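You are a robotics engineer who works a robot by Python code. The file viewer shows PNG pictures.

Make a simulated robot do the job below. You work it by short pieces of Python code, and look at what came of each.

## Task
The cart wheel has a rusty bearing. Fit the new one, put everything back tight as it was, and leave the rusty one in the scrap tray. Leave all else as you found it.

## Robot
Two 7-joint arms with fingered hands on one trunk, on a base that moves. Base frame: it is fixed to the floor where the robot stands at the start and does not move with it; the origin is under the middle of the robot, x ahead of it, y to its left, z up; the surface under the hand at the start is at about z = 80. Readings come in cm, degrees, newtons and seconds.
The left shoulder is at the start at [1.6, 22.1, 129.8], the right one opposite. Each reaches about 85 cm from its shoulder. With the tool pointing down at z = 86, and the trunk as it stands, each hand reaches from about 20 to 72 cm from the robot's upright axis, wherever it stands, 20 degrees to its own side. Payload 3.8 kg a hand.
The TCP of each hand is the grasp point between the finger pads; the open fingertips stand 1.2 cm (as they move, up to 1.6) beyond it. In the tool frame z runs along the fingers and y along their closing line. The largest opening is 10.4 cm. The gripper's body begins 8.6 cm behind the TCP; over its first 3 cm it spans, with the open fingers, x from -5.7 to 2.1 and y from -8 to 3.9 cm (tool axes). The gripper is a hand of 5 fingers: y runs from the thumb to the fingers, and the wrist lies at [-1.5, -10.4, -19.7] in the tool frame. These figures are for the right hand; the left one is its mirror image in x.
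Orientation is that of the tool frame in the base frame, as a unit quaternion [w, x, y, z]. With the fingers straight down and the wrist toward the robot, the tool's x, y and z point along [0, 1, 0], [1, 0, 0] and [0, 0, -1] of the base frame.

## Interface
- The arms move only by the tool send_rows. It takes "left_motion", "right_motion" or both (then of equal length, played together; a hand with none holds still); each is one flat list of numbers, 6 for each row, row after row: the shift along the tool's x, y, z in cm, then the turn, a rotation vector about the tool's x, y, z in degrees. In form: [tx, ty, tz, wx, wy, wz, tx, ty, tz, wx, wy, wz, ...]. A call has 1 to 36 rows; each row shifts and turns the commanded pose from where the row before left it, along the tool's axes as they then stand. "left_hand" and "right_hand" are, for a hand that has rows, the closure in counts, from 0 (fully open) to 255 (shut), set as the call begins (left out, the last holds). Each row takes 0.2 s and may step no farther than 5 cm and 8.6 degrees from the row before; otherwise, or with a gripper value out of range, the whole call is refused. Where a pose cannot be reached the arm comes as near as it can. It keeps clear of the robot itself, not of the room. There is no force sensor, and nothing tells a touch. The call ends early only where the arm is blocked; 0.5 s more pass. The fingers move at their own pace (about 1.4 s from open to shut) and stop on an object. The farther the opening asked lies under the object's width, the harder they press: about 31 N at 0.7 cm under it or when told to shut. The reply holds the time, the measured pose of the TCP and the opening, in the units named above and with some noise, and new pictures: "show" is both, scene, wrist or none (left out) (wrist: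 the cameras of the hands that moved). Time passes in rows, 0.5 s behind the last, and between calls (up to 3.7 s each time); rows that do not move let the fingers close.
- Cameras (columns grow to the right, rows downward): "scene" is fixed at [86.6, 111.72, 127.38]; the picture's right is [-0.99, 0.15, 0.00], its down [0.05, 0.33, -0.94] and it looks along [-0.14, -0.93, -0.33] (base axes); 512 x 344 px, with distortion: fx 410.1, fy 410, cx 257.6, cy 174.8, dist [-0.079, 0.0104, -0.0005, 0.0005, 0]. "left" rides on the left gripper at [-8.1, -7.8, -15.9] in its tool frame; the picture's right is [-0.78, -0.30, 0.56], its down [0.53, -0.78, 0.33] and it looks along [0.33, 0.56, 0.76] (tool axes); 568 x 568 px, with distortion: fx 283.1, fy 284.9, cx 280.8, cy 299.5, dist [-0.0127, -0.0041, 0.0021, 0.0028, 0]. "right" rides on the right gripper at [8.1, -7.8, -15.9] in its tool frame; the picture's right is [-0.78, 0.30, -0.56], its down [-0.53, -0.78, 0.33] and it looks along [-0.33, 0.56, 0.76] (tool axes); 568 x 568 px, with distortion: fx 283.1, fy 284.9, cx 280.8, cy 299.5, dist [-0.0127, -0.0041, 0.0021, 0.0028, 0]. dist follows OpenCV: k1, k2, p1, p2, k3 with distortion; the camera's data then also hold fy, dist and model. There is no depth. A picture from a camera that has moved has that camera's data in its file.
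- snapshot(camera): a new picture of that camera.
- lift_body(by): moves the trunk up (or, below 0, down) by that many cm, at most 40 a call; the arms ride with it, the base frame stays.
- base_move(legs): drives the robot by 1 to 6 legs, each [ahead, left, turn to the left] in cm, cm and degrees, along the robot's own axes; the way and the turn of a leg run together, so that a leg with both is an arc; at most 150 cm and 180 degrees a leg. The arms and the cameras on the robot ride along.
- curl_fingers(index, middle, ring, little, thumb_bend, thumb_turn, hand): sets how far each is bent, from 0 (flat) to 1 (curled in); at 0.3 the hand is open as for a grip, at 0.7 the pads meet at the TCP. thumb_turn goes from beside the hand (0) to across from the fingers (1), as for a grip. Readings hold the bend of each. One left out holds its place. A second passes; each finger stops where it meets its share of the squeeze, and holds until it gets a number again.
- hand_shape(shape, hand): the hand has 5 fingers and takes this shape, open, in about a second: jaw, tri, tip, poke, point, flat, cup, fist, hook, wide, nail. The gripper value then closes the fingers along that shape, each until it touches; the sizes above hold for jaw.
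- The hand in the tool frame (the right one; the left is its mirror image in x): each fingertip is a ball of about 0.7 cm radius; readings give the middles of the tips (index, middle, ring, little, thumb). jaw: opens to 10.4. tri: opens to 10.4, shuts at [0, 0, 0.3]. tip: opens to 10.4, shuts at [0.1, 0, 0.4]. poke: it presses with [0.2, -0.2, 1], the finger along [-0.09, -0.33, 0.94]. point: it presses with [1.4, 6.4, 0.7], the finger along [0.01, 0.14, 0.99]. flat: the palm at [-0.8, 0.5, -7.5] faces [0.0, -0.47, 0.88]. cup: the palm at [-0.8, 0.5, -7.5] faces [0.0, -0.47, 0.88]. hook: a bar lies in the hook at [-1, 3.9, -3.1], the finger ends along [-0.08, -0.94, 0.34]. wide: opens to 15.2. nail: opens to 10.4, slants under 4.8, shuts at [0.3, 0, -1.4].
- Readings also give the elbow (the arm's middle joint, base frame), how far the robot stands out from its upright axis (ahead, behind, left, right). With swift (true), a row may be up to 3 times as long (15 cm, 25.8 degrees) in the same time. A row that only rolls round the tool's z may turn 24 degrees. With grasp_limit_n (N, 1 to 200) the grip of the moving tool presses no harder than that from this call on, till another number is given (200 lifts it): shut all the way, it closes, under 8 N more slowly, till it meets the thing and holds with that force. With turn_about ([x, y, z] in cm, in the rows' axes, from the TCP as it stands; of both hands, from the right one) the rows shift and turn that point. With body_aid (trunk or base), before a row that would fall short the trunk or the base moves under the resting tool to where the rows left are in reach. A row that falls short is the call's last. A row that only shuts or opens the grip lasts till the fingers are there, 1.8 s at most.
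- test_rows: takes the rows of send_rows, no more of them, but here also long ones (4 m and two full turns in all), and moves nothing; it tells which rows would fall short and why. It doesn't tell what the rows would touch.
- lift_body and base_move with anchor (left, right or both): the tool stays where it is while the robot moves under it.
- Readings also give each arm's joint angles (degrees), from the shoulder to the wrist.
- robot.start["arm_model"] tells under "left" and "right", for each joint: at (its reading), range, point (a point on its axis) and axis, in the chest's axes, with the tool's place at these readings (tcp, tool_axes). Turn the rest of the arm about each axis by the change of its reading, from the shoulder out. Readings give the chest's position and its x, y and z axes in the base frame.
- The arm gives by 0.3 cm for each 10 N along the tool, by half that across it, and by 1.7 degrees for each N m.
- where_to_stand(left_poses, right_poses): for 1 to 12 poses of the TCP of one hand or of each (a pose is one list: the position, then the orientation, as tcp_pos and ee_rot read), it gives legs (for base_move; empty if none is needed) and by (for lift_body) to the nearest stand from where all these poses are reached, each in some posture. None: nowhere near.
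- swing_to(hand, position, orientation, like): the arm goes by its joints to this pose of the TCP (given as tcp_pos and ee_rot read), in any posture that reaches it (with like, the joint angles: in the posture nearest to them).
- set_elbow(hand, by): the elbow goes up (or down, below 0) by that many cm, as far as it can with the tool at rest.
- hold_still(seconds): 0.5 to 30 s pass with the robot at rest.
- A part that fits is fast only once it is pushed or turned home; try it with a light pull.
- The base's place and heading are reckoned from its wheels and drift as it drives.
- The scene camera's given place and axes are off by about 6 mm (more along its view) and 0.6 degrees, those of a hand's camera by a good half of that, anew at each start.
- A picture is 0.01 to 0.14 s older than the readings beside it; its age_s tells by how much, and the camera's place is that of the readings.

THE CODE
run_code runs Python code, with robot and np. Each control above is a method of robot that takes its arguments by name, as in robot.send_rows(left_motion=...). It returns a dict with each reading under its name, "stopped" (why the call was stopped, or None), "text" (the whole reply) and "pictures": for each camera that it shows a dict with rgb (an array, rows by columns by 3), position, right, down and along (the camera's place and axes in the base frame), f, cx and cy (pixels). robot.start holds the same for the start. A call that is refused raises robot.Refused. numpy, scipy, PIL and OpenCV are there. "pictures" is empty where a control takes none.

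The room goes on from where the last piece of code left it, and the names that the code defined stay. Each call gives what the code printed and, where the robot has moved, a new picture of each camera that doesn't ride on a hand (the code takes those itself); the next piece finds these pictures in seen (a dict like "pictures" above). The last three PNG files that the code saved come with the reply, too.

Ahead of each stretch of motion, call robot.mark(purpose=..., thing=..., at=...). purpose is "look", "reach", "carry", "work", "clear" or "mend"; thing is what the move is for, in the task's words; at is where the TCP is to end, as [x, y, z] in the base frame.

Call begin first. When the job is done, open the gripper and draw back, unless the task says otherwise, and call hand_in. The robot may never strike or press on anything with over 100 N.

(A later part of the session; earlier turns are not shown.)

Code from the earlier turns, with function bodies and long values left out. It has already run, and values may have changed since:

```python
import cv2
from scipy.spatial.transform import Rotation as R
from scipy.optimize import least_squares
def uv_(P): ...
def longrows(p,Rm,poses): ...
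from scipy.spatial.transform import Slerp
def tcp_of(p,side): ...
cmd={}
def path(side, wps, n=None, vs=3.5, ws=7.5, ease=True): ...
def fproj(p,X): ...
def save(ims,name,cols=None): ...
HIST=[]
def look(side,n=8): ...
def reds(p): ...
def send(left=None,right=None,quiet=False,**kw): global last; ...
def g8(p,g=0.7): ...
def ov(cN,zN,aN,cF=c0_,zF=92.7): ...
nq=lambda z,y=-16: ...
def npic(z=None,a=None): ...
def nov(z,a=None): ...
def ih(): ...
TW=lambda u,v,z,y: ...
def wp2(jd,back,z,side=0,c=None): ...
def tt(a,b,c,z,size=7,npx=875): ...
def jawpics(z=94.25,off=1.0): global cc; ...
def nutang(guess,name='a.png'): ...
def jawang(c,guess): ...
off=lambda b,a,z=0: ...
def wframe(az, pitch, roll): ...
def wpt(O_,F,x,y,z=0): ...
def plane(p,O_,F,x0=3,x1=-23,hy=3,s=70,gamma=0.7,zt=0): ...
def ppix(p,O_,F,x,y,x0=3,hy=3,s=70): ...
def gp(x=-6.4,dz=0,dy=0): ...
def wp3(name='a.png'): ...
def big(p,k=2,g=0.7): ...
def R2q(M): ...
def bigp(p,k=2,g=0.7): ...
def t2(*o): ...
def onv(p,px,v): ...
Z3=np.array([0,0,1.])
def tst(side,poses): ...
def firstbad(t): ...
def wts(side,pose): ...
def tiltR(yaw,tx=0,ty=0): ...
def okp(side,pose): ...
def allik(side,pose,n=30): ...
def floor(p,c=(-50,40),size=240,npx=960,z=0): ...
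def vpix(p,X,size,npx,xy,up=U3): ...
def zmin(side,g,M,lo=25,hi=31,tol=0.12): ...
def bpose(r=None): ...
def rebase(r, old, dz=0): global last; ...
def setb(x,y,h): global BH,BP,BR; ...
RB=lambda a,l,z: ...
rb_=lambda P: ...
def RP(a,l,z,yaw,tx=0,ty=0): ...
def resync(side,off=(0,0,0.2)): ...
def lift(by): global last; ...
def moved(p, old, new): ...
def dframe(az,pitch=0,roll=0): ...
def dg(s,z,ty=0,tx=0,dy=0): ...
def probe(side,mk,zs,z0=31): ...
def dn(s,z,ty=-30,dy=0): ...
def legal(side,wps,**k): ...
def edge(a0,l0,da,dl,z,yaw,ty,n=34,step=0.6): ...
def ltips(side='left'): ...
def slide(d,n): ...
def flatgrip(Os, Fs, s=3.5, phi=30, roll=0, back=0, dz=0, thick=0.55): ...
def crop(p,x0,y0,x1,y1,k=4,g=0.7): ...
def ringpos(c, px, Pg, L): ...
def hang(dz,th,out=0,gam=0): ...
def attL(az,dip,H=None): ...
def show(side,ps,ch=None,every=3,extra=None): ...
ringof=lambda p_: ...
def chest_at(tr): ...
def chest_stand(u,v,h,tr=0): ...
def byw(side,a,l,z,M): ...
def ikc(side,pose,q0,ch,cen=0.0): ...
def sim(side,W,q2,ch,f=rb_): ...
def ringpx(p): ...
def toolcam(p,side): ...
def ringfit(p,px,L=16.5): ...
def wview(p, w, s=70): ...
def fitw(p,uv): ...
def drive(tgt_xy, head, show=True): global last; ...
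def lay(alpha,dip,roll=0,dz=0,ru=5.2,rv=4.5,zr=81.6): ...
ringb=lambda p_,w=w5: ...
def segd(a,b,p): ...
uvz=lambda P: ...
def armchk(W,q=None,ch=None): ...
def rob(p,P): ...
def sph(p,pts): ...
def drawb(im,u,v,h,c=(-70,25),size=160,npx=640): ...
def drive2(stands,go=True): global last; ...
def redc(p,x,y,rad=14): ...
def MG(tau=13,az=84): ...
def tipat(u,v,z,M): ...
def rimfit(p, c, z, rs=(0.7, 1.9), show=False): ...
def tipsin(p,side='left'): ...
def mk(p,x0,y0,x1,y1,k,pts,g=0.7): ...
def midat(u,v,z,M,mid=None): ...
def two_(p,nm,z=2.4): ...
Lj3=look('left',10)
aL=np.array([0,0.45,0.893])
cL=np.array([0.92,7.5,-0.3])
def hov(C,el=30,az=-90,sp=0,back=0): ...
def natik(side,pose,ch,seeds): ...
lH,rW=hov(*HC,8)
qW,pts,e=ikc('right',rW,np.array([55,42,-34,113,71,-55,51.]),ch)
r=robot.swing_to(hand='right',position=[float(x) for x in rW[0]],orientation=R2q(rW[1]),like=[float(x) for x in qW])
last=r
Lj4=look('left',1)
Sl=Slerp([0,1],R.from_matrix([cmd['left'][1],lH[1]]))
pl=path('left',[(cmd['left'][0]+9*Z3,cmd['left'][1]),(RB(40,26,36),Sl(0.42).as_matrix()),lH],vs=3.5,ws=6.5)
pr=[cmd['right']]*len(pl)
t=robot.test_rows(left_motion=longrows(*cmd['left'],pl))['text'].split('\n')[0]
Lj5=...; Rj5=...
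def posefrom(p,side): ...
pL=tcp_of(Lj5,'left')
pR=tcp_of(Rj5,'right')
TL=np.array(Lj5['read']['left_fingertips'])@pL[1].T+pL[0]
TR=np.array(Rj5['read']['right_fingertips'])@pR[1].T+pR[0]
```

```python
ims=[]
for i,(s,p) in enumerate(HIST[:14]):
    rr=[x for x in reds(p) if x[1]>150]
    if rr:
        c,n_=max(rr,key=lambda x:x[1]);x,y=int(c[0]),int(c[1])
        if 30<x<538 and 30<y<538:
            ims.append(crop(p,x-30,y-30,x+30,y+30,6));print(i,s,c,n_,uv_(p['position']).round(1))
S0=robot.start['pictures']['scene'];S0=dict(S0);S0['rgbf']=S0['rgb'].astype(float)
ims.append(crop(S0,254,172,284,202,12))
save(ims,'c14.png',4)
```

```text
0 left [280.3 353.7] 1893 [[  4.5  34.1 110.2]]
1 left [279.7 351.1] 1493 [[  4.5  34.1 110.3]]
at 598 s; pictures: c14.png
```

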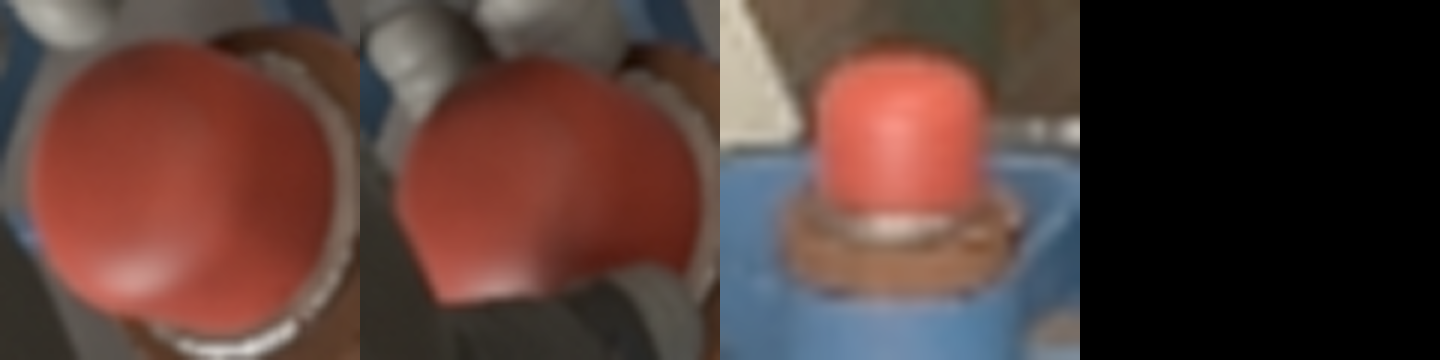

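```python
def capmodel(Rr=1.56,H=2.5,rho=0.8):
    prof=[(Rr-0.12,0),(Rr,0.12)]+[(Rr-rho+rho*np.cos(t),H-0.1-rho+rho*np.sin(t)) for t in np.radians(np.arange(0,91,15))]+[(0.01,H)]
    th=np.radians(np.arange(0,360,6))
    return np.array([(r*np.cos(t),r*np.sin(t),h) for r,h in prof for t in th])
CM=capmodel()
def frame_(a):
    a=a/np.linalg.norm(a);x=np.cross([0.3,0.5,0.81],a);x/=np.linalg.norm(x);return np.column_stack([x,np.cross(a,x),a])
def hull_(p,base,a,M=None):
    return cv2.convexHull(fproj(p,(CM if M is None else M)@frame_(a).T+base).astype(np.float32))
def sd(h,pts): return np.array([cv2.pointPolygonTest(h,(float(x),float(y)),True) for x,y in pts])
def outline(p,c,angs,rmax=32,thr=None):
    im=p['rgbf'].astype(np.float32);k=(im[...,0]-0.5*(im[...,1]+im[...,2]))/(im.sum(2)+20);out=[]
    for a in np.radians(angs):
        r_=np.arange(4,rmax,0.1);xs=(c[0]+r_*np.cos(a)).astype(np.float32);ys=(c[1]+r_*np.sin(a)).astype(np.float32)
        v=cv2.remap(im,xs[None],ys[None],cv2.INTER_CUBIC)[0];s=v[:,0]-1.55*v[:,1]
        pos=np.nonzero(s>0.5*np.percentile(s[:80],70)+0.5*np.median(s[-30:]))[0];i=pos.max();out.append((xs[i],ys[i]))
    return np.array(out)
oR=outline(Rj5,(222,372),np.arange(0,360,10),28);oL=outline(Lj5,(256,286),np.arange(-55,100,10),24)
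cR=toolcam(Rj5,'right');cLc=toolcam(Lj5,'left')
Rrel=pR[1].T@pL[1];trel=pR[1].T@(pL[0]-pR[0])   # left tool -> right tool
px=lambda x,y,x0,y0,k=8:(x0+x/k-0.5,y0+y/k-0.5)
inner=np.array([px(338,420,210,225),px(350,465,210,225),px(346,515,210,225),px(330,555,210,225)])
def res(t):
    b=t[:3];a=np.array([t[3],t[4],1.]);a/=np.linalg.norm(a)
    ring=np.c_[1.05*np.cos(np.radians(np.arange(0,360,5))),1.05*np.sin(np.radians(np.arange(0,360,5))),np.zeros(72)]
    return np.r_[sd(hull_(cLc,b,a),oL),sd(hull_(cLc,b,a,ring),inner),sd(hull_(cR,Rrel@b+trel+t[5:8],Rrel@a),oR),t[5:8]*3]
t0=np.r_[cL-1.25*aL,0,0.4,0,0,0]
f=least_squares(res,t0,diff_step=None,x_scale=1,loss='soft_l1',f_scale=0.5,jac=lambda t:np.array([(res(t+0.01*e)-res(t-0.01*e))/0.02 for e in np.eye(8)]).T)
b=f.x[:3];a=np.array([f.x[3],f.x[4],1.]);a/=np.linalg.norm(a);print(f.x.round(2),np.std(f.fun).round(2))
bR=Rrel@b+trel+f.x[5:8];aR=Rrel@a;print('left tool: rim',b.round(2),'axis',a.round(3),'| right tool: rim',bR.round(2),'axis',aR.round(3),'grip point',(bR+1.1*aR).round(2))
Tl=np.array(Lj5['read']['left_fingertips']);print('left tips in cap frame: height',((Tl-b)@a).round(2),'radius',np.linalg.norm(np.cross(Tl-b,a),axis=1).round(2))
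def ov(p,c,b,a,x0,y0,pts,k=8,w=120):
    o=mk(p,x0,y0,x0+w,y0+w,k,pts);h=hull_(c,b,a)[:,0]
    cv2.polylines(o,[((h-[x0,y0]+0.5)*k).astype(np.int32)],True,(0,255,255),1);return o
save([ov(Lj5,cLc,b,a,210,225,oL),ov(Rj5,cR,bR,aR,165,315,oR)],'c15.png')
```

```text
[ 0.66  5.76 -1.79  0.12  0.52 -0.26  0.56  0.17] 0.46
left tool: rim [ 0.66  5.76 -1.79] axis [0.109 0.458 0.882] | right tool: rim [ 0.33 -0.36 10.19] axis [-0.11   0.015 -0.994] grip point [ 0.21 -0.35  9.1 ]
left tips in cap frame: height [ 1.68  0.24  2.1  -7.21 -2.24] radius [2.08 4.4  2.26 5.01 8.79]
at 598 s; pictures: c15.png
```

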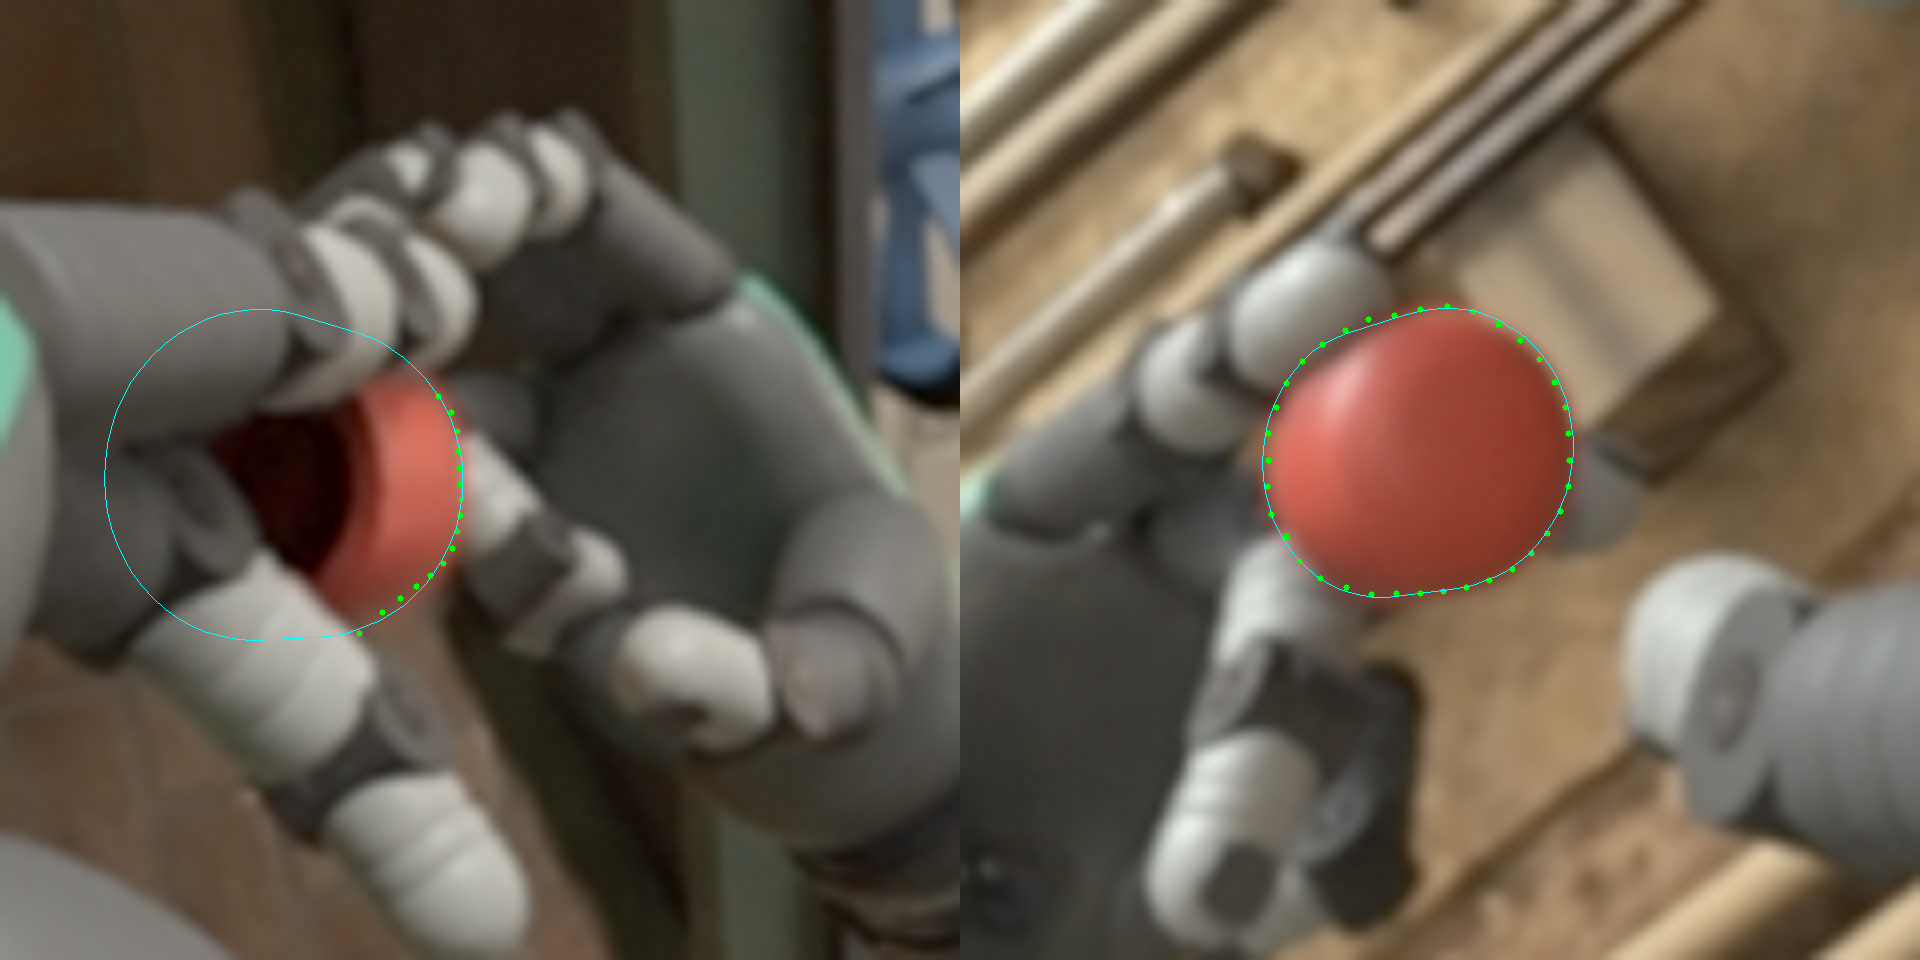

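```python
ring=np.c_[1.05*np.cos(np.radians(np.arange(0,360,5))),1.05*np.sin(np.radians(np.arange(0,360,5))),np.zeros(72)]
def capfit(pl_,pr_,oL,oR,inner,t0,w=8,wc=5):
    pL=tcp_of(pl_,'left');pR=tcp_of(pr_,'right');cR=toolcam(pr_,'right');cLc=toolcam(pl_,'left')
    Rrel=pR[1].T@pL[1];trel=pR[1].T@(pL[0]-pR[0]);Tl=np.array(pl_['read']['left_fingertips'])[[0,2]]
    def res(t):
        b=t[:3];a=np.array([t[3],t[4],1.]);a/=np.linalg.norm(a);rad=np.linalg.norm(np.cross(Tl-b,a),axis=1);hh=(Tl-b)@a
        return np.r_[sd(hull_(cLc,b,a),oL)-t[8],sd(hull_(cLc,b,a,ring),inner) if len(inner) else [],sd(hull_(cR,Rrel@b+trel+t[5:8],Rrel@a),oR)-t[8],t[5:8]*w,wc*(rad[0]-rad[1]),t[8]]
    n=9;f=least_squares(res,t0,loss='soft_l1',f_scale=0.7,jac=lambda t:np.array([(res(t+0.01*e)-res(t-0.01*e))/0.02 for e in np.eye(n)]).T)
    b=f.x[:3];a=np.array([f.x[3],f.x[4],1.]);a/=np.linalg.norm(a);bR=Rrel@b+trel+f.x[5:8];aR=Rrel@a
    print(f.x.round(2),np.std(f.fun).round(2));print('  right tool: rim',bR.round(2),'axis',aR.round(3),'grip',(bR+1.1*aR).round(2),'| left tips h',((Tl-b)@a).round(2),'r',np.linalg.norm(np.cross(Tl-b,a),axis=1).round(2))
    return f.x,bR,aR
for w in (3,10,30): x_,bR,aR=capfit(Lj5,Rj5,oL,oR,inner,np.r_[t0,0],w)
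save([mk(Rj5,230,260,350,430,6,tipsin(Rj5,'right')[[0,1,4]])],'c16.png')
print(Rj5['read']['right_fingertips'])
```

```text
[ 0.86  6.11 -1.38  0.09  0.48  0.13  0.26  0.04  0.53] 0.4
  right tool: rim [ 0.52 -0.54  9.53] axis [-0.077 -0.014 -0.997] grip [ 0.43 -0.55  8.44] | left tips h [1.17 1.47] r [2.13 2.15]
[ 0.83  6.08 -1.43  0.09  0.48  0.09  0.27  0.02  0.51] 0.53
  right tool: rim [ 0.51 -0.53  9.57] axis [-0.081 -0.013 -0.997] grip [ 0.42 -0.55  8.47] | left tips h [1.22 1.54] r [2.11 2.17]
[ 0.78  6.09 -1.48  0.09  0.48  0.03  0.24 -0.    0.49] 1.04
  right tool: rim [ 0.5  -0.53  9.59] axis [-0.084 -0.02  -0.996] grip [ 0.4  -0.55  8.49] | left tips h [1.25 1.58] r [2.07 2.19]
[[0.94, 3.26, 0.41], [-0.93, 3.42, 0.44], [-2.49, -0.7, -5.44], [-3.71, -0.76, -6.18], [-0.03, -3.5, 0.25]]
at 598 s; pictures: c16.png
```

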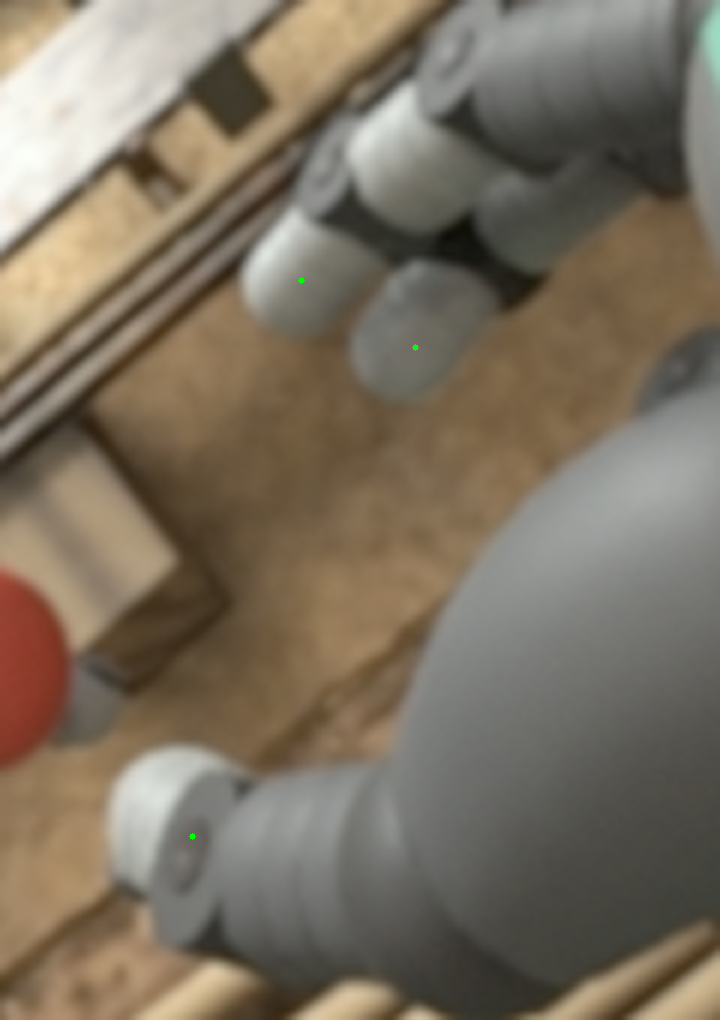

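```python
def grippose(pr_,bR,aR,back=0,h=1.1):
    pR=tcp_of(pr_,'right');z=-aR/np.linalg.norm(aR);y=np.array([0,1.,0]);y-=z*(y@z);y/=np.linalg.norm(y);F=np.column_stack([np.cross(y,z),y,z])
    t=bR+(h+0.35+back)*aR-0.08*y
    p0,M0=pr_['cmd'];return (p0+M0@t,M0@F)
x_,bR,aR=capfit(Lj5,Rj5,oL,oR,inner,np.r_[t0,0],8)
g1=grippose(Rj5,bR,aR,2.2)
ps=path('right',[g1],vs=1.6);print(len(ps),tst('right',ps))
robot.mark(purpose='reach',thing='red cap',at=[float(x) for x in grippose(Rj5,bR,aR)[0]])
send(right=ps,right_hand=142)
Lj6=look('left',2);Rj6=look('right',2)
def pred(pl_,pr_,x):
    pL=tcp_of(pl_,'left');pR=tcp_of(pr_,'right');b=x[:3];a=np.array([x[3],x[4],1.]);a/=np.linalg.norm(a)
    Rrel=pR[1].T@pL[1];trel=pR[1].T@(pL[0]-pR[0]);return b,a,Rrel@b+trel+x[5:8],Rrel@a
b,a,bR,aR=pred(Lj6,Rj6,x_);print(bR.round(2),aR.round(3))
save([ov(Lj6,toolcam(Lj6,'left'),b,a,210,225,[]),ov(Rj6,toolcam(Rj6,'right'),bR,aR,200,300,tipsin(Rj6,'right')[[0,1,4]])],'c17.png')
```

```text
[ 0.83  6.07 -1.43  0.09  0.48  0.08  0.27  0.01  0.5 ] 0.49
  right tool: rim [ 0.5  -0.53  9.57] axis [-0.079 -0.013 -0.997] grip [ 0.42 -0.55  8.47] | left tips h [1.23 1.54] r [2.11 2.17]
6 every row is in reach
right t 600.2 cmd [46.39 68.83 59.5 ] yaw 37.5 w 4.5 q [47.8, 39.0, -35.1, 116.3, 62.8, -48.9, 56.9] stop None
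   read [-0.09  0.08 -0.08] [-0.17 -0.07 -0.08] fk [-0.2   0.06 -0.02] [-0.16  0.02 -0.  ] cam [-0.23  0.12 -0.05] [-0.06 -0.03  0.05] chest [3.42, 72.33, 89.03]
   tips [[0.89, 3.02, 0.47], [-0.9, 3.02, 0.37], [-2.49, -0.7, -5.44], [-3.69, -0.82, -6.1], [0.01, -3.11, 0.27]]
[0.01 0.25 3.53] [-0.002  0.    -1.   ]
at 600 s; pictures: scene, c17.png
```

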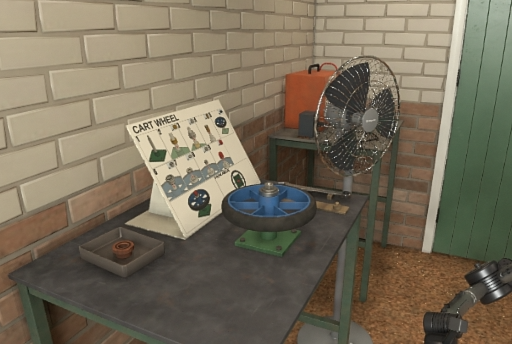

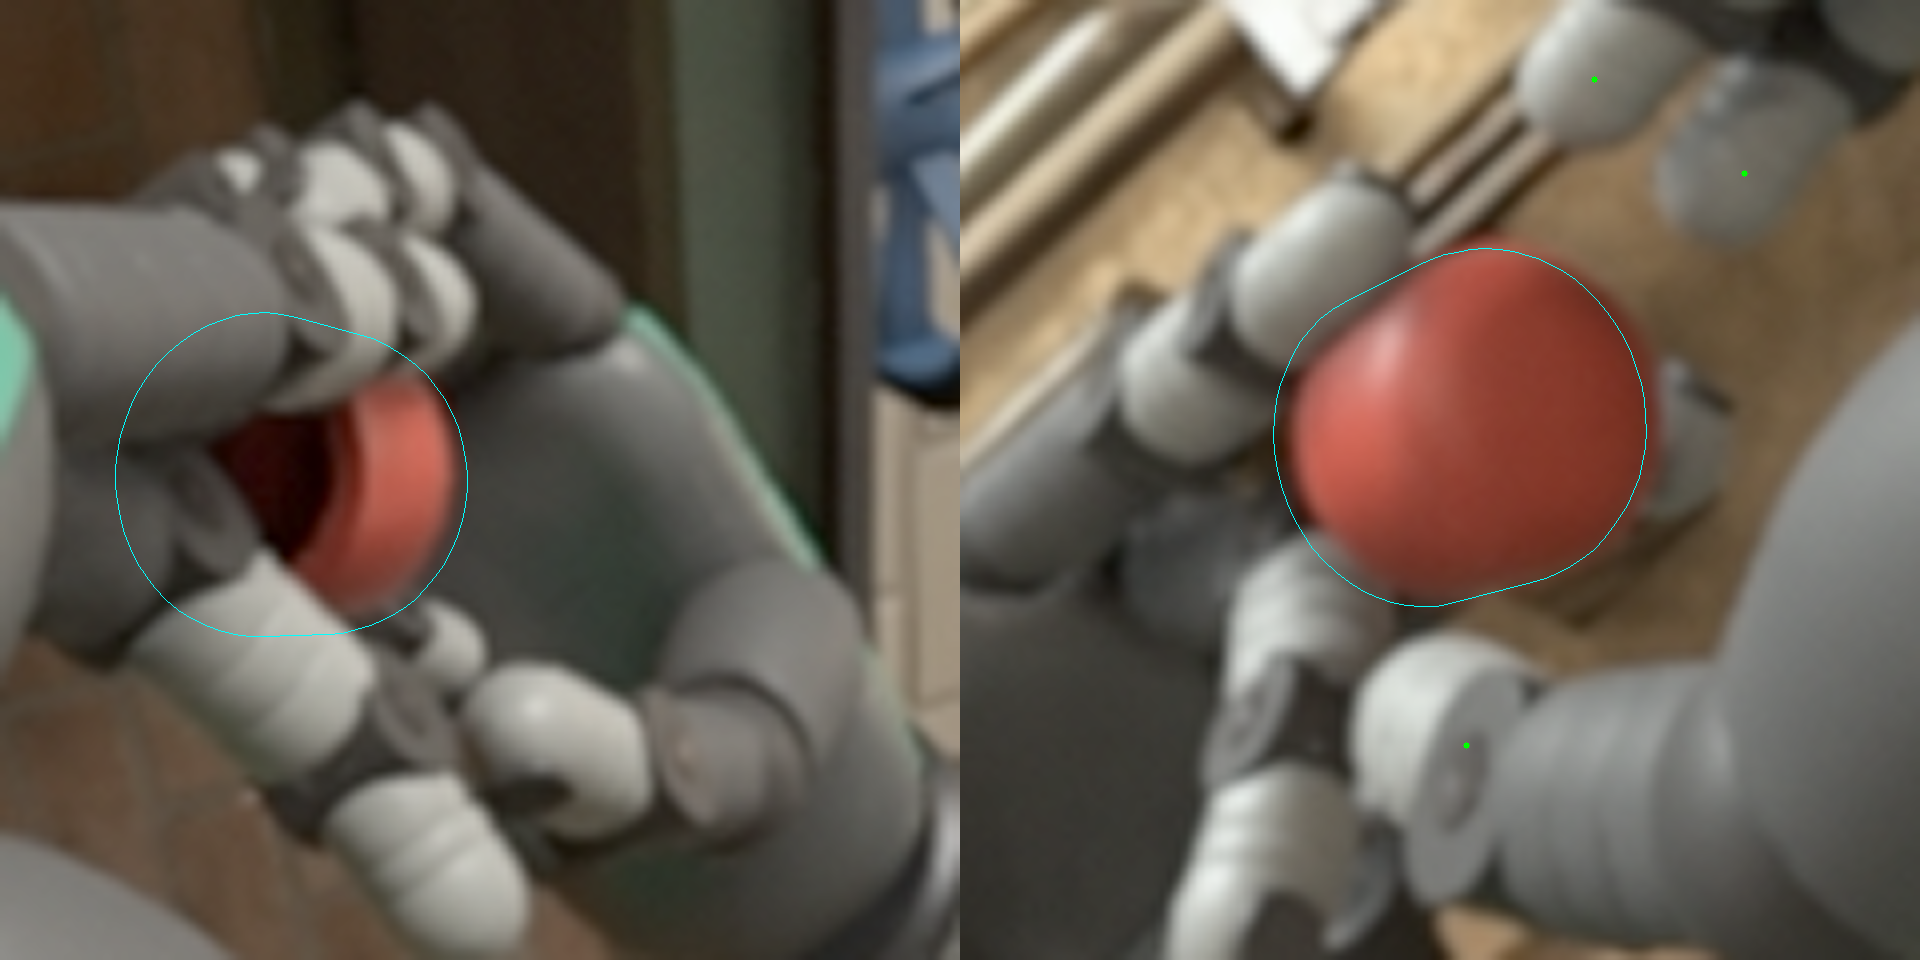

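```python
oR=outline(Rj6,(265,352),np.arange(0,360,10),31);oL=outline(Lj6,(255,286),np.arange(-50,95,10),24)
inner=np.array([px(325,415,210,225),px(333,460,210,225),px(327,505,210,225),px(305,550,210,225)])
x_,bR,aR=capfit(Lj6,Rj6,oL,oR,inner,x_,6)
g2=grippose(Rj6,bR,aR,0);print(((g2[0]-cmd['right'][0])@cmd['right'][1]).round(2),np.degrees(R.from_matrix(cmd['right'][1].T@g2[1]).as_rotvec()).round(1))
save([ov(Rj6,toolcam(Rj6,'right'),bR,aR,200,300,oR)],'c18.png')
```

```text
[ 0.98  6.2  -1.46  0.    0.55  0.06  0.19  0.    0.4 ] 0.81
  right tool: rim [-0.17  0.3   3.48] axis [ 0.076  0.052 -0.996] grip [-0.08  0.35  2.39] | left tips h [1.39 1.47] r [2.07 2.07]
[-0.06  0.29  2.04] [ 3.  -4.3  0.1]
at 600 s; pictures: c18.png
```

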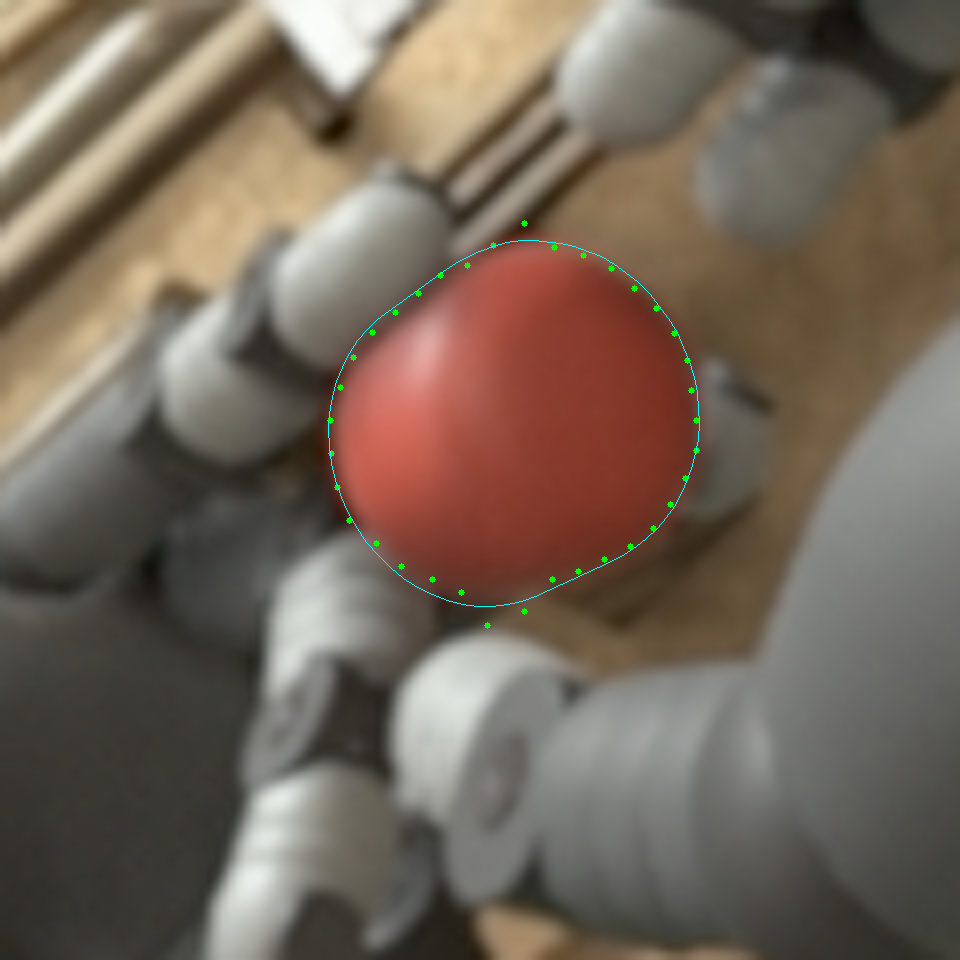

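```python
p_,M_=cmd['right']
g2=(p_+M_@np.array([-0.06,0.27,2.1]),M_@R.from_rotvec(np.radians([1.5,-2.2,0])).as_matrix())
send(right=path('right',[g2],n=4))
Lj7=look('left',2);Rj7=look('right',2)
b,a,bR,aR=pred(Lj7,Rj7,x_);print(bR.round(2),aR.round(3),last['left_fingertips'])
save([ov(Lj7,toolcam(Lj7,'left'),b,a,210,225,[]),ov(Rj7,toolcam(Rj7,'right'),bR,aR,215,295,tipsin(Rj7,'right')[[0,1,4]])],'c19.png')
```

```text
right t 601.7 cmd [46.32 70.59 58.31] yaw 38.8 w 4.5 q [49.6, 36.5, -37.7, 114.3, 60.8, -50.6, 56.8] stop None
   read [-0.04 -0.04 -0.03] [ 0.11  0.27 -0.19] fk [-0.19 -0.22 -0.04] [ 0.12  0.16 -0.14] cam [-0.05 -0.13 -0.13] [ 0.17  0.13 -0.12] chest [3.43, 72.33, 89.03]
   tips [[0.89, 3.02, 0.47], [-0.9, 3.02, 0.37], [-2.49, -0.7, -5.44], [-3.69, -0.82, -6.1], [0.01, -3.11, 0.27]]
[0.03 0.02 1.53] [ 0.041  0.025 -0.999] [[-0.92, 7.58, -0.64], [1.12, 1.96, 0.39], [2.88, 7.51, -0.71], [3.69, -0.59, -7.04], [0.25, -3.06, 0.3]]
at 605 s; pictures: scene, c19.png
```

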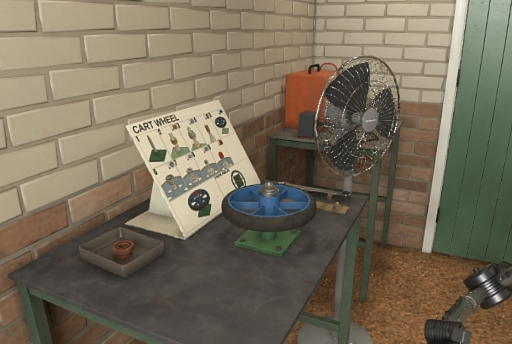

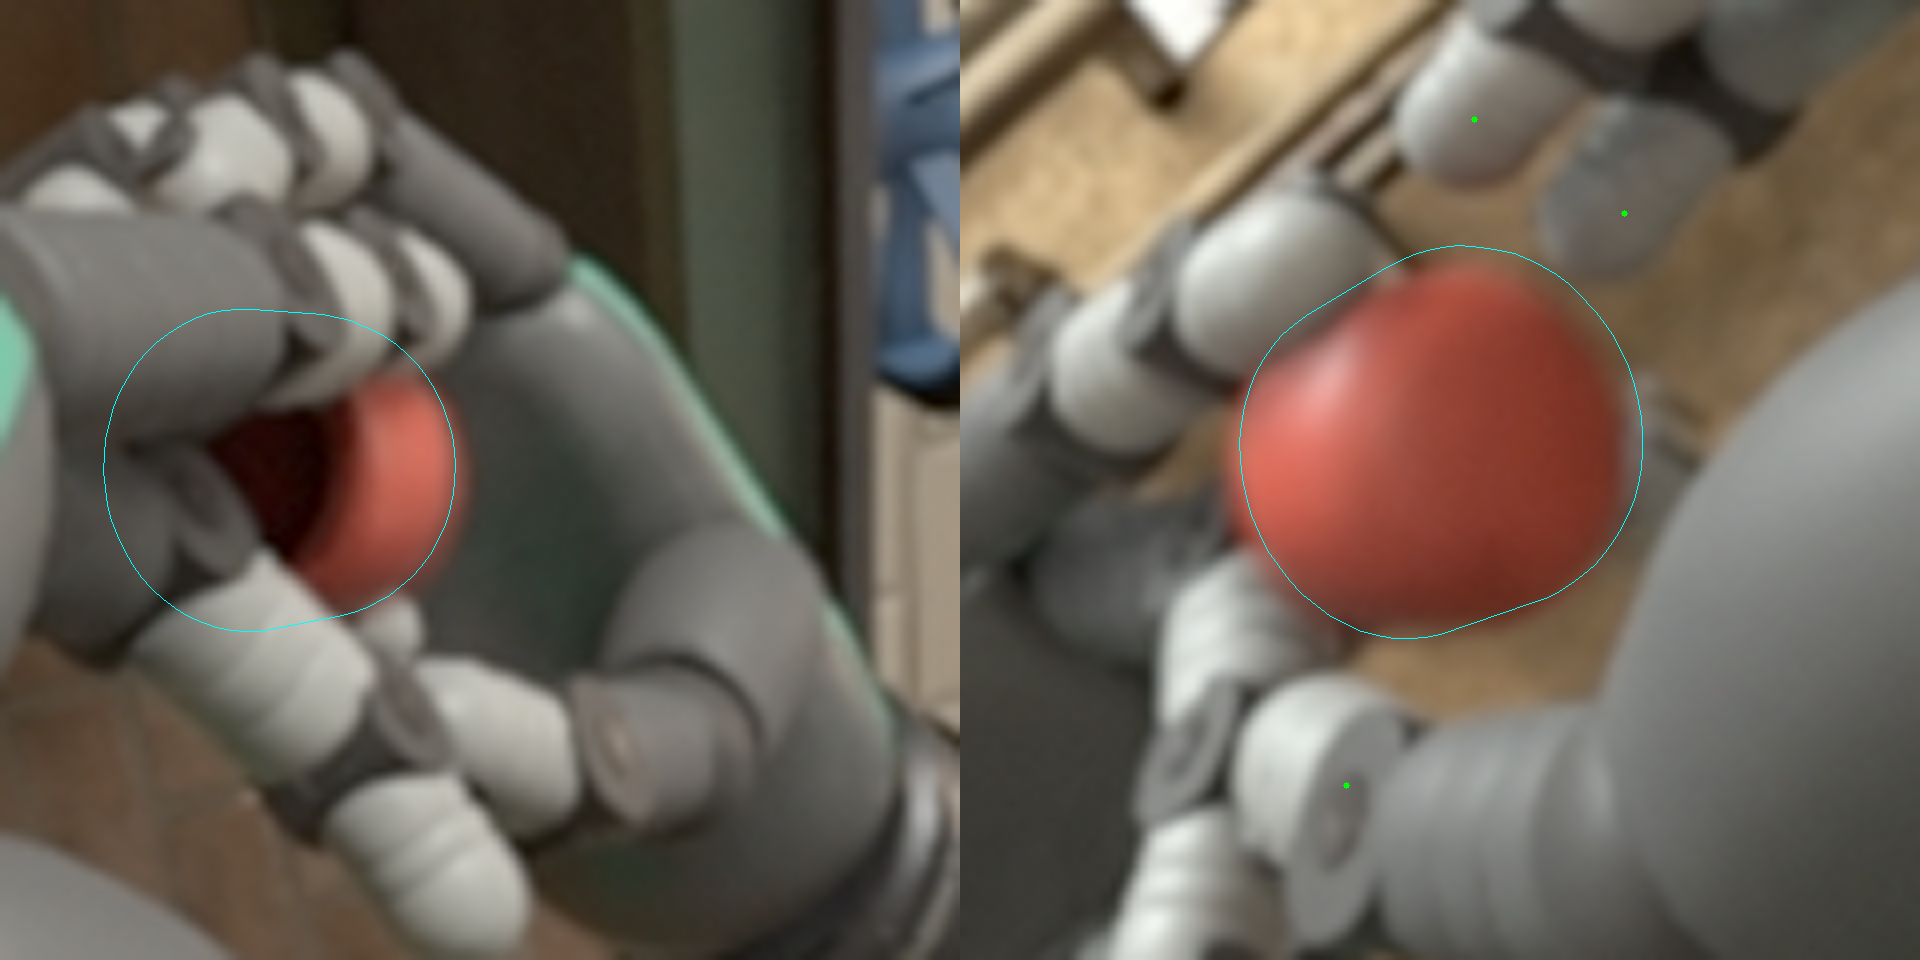

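```python
send(right=[cmd['right']]*4,right_hand=204,grasp_limit_n=12)
print(last['right_grip_width'],last['left_fingertips'])
Lj8=look('left',1);Rj8=look('right',1)
b,a,bR,aR=pred(Lj8,Rj8,x_)
save([ov(Lj8,toolcam(Lj8,'left'),b,a,210,225,[]),ov(Rj8,toolcam(Rj8,'right'),bR,aR,215,295,tipsin(Rj8,'right')[[0,1,4]])],'c20.png')
```

```text
right t 607.3 cmd [46.32 70.59 58.31] yaw 38.8 w 2.66 q [49.6, 36.6, -37.6, 114.4, 60.9, -50.6, 56.7] stop None
   read [-0.05 -0.09  0.01] [ 0.13  0.05 -0.12] fk [-0.18 -0.28  0.05] [ 0.11  0.04 -0.1 ] cam [-0.07 -0.17 -0.1 ] [ 0.15  0.08 -0.11] chest [3.43, 72.33, 89.03]
   tips [[0.98, 1.88, 0.44], [-0.93, 2.08, 0.27], [-2.56, -0.54, -6.41], [-3.61, -0.7, -6.91], [0.03, -1.97, 0.21]]
2.66 [[-0.94, 7.34, -0.41], [1.12, 1.96, 0.39], [2.92, 7.71, -0.6], [3.69, -0.59, -7.04], [0.25, -3.06, 0.3]]
at 607 s; pictures: scene, c20.png
```

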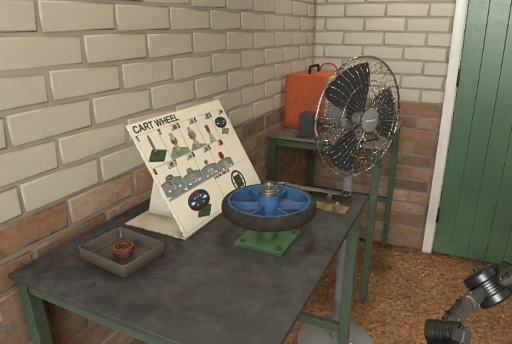

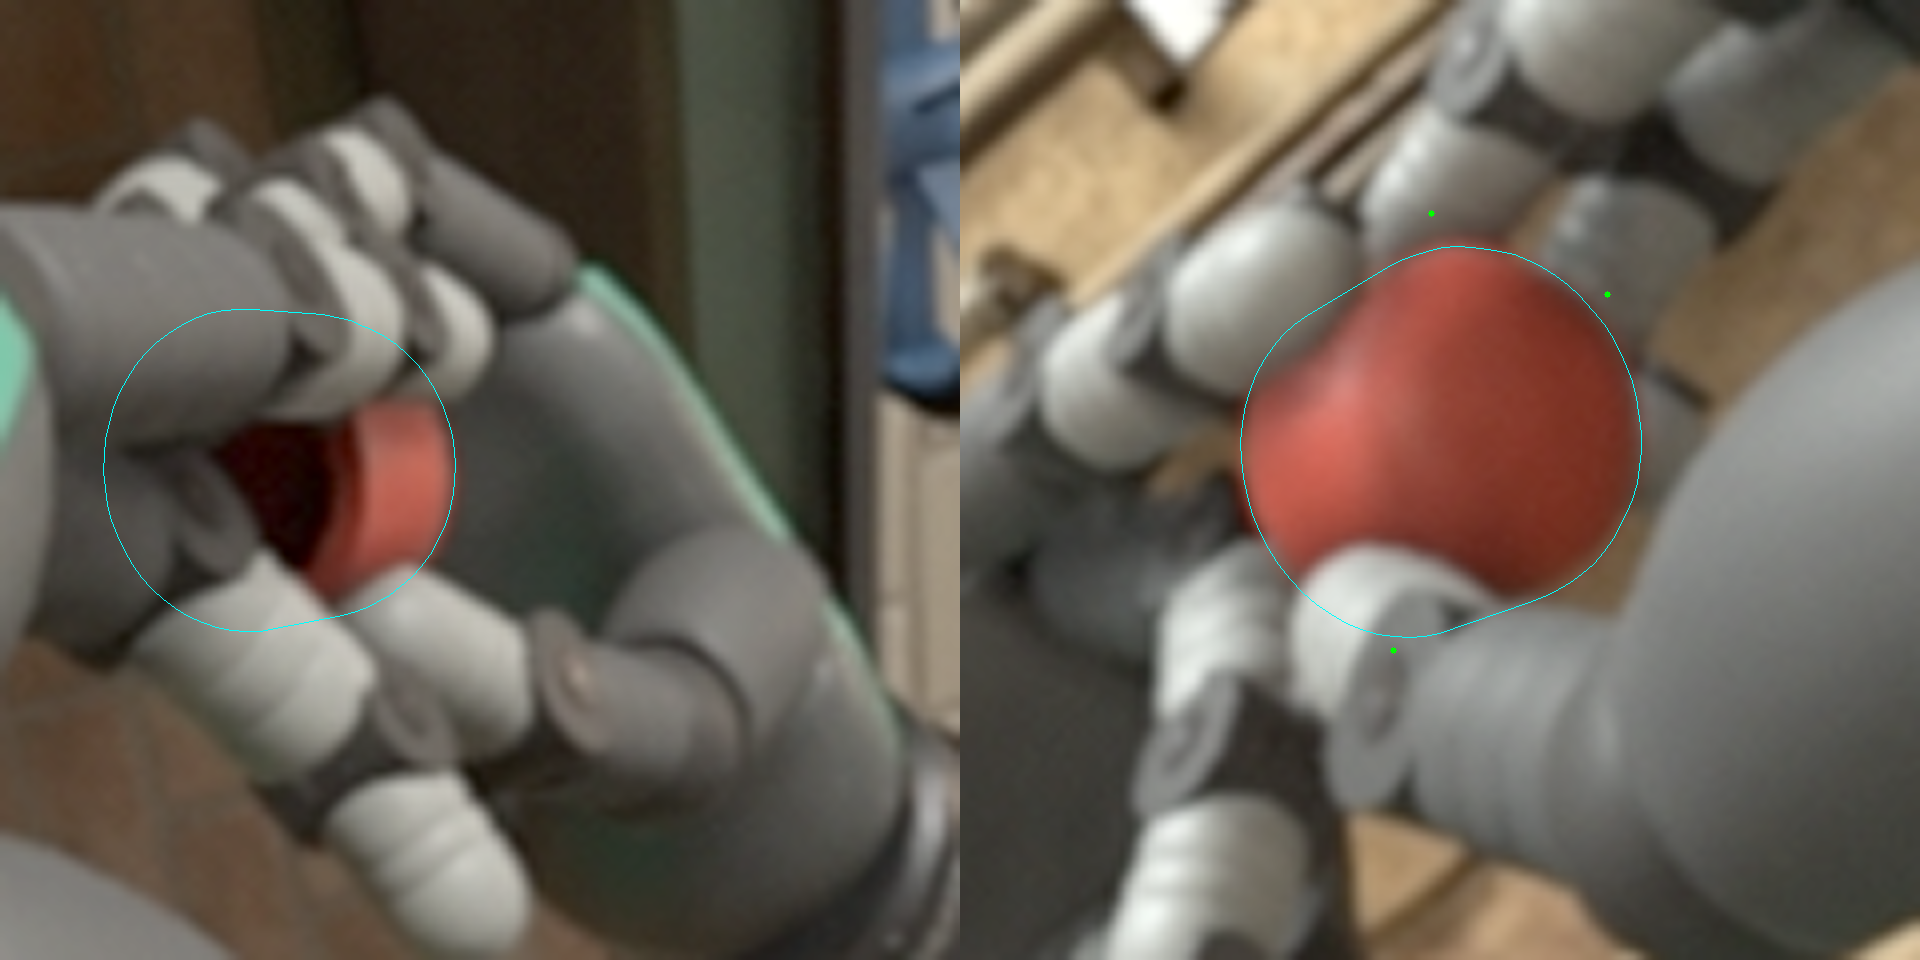

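```python
robot.mark(purpose='clear',thing='red cap',at=[float(x) for x in cmd['left'][0]-4*(cmd['left'][1]@a)])
r=robot.curl_fingers(index=0.11,ring=0.11,hand='left');last=r
print(r['left_fingertips'],r['right_fingertips'],r['right_grip_width'])
Rj9=look('right',1)
p_,M_=cmd['left'];aw=-cmd['right'][1][:,2]
if 2.4<r['right_grip_width']<2.9:
    send(left=path('left',[(p_-3.5*aw,M_)],n=5))
    Lk0=look('left',4);Rk0=look('right',4)
    print(last['right_fingertips'],last['right_grip_width'])
    save([crop(Lk0,215,215,335,335,6),ov(Rj9,toolcam(Rj9,'right'),bR,aR,215,295,[],6),ov(Rk0,toolcam(Rk0,'right'),bR,aR,215,295,tipsin(Rk0,'right')[[0,1,4]],6)],'c21.png')
```

```text
[[-0.92, 8.0, -0.82], [1.12, 1.96, 0.39], [2.98, 8.17, -1.05], [3.69, -0.59, -7.04], [0.25, -3.06, 0.3]] [[0.88, 1.92, 0.37], [-0.93, 2.08, 0.27], [-2.47, -0.41, -6.53], [-3.67, -0.63, -6.94], [0.01, -1.78, 0.15]] 2.65
left t 610.1 cmd [38.89 75.86 56.51] yaw 16.7 w 10.27 q [18.2, 12.5, -11.5, 81.5, 147.2, -72.8, -21.4] stop None
   read [0.08 0.13 0.16] [ 0.12 -0.21  0.35] fk [-0.04  0.01  0.16] [ 0.21 -0.2   0.43] cam [-0.08 -0.05  0.09] [ 0.21 -0.22  0.38] chest [3.43, 72.33, 89.03]
   tips [[-1.03, 8.65, -1.28], [1.12, 1.96, 0.39], [3.06, 8.6, -1.22], [3.69, -0.59, -7.04], [0.25, -3.06, 0.3]]
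[[0.88, 1.92, 0.37], [-0.93, 2.08, 0.27], [-2.47, -0.41, -6.53], [-3.67, -0.63, -6.94], [0.01, -1.78, 0.15]] 2.66
at 610 s; pictures: scene
```

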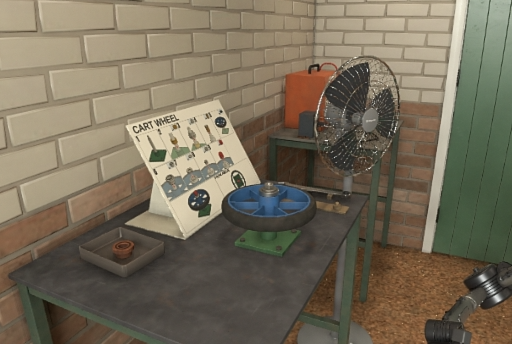

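View /workdir/runs/start0/c21.png

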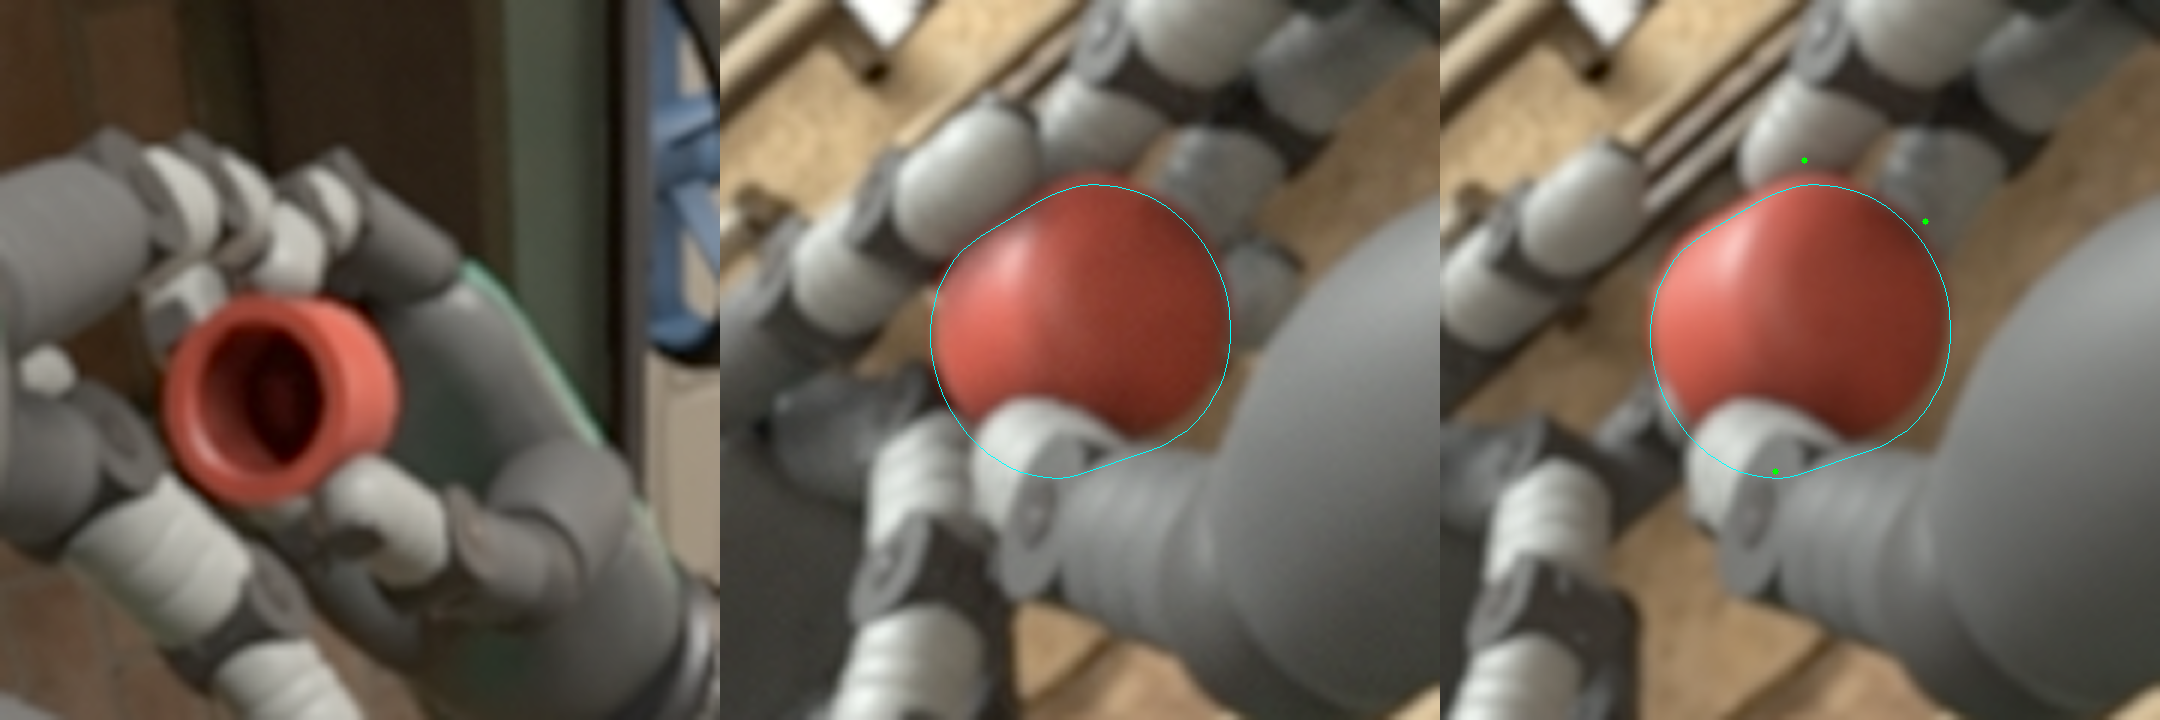

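```python
save([crop(Lk0,232,252,292,312,16),crop(Rk0,240,315,310,385,14)[:960,:960]],'c22.png')
```

```text
at 610 s; pictures: c22.png
```

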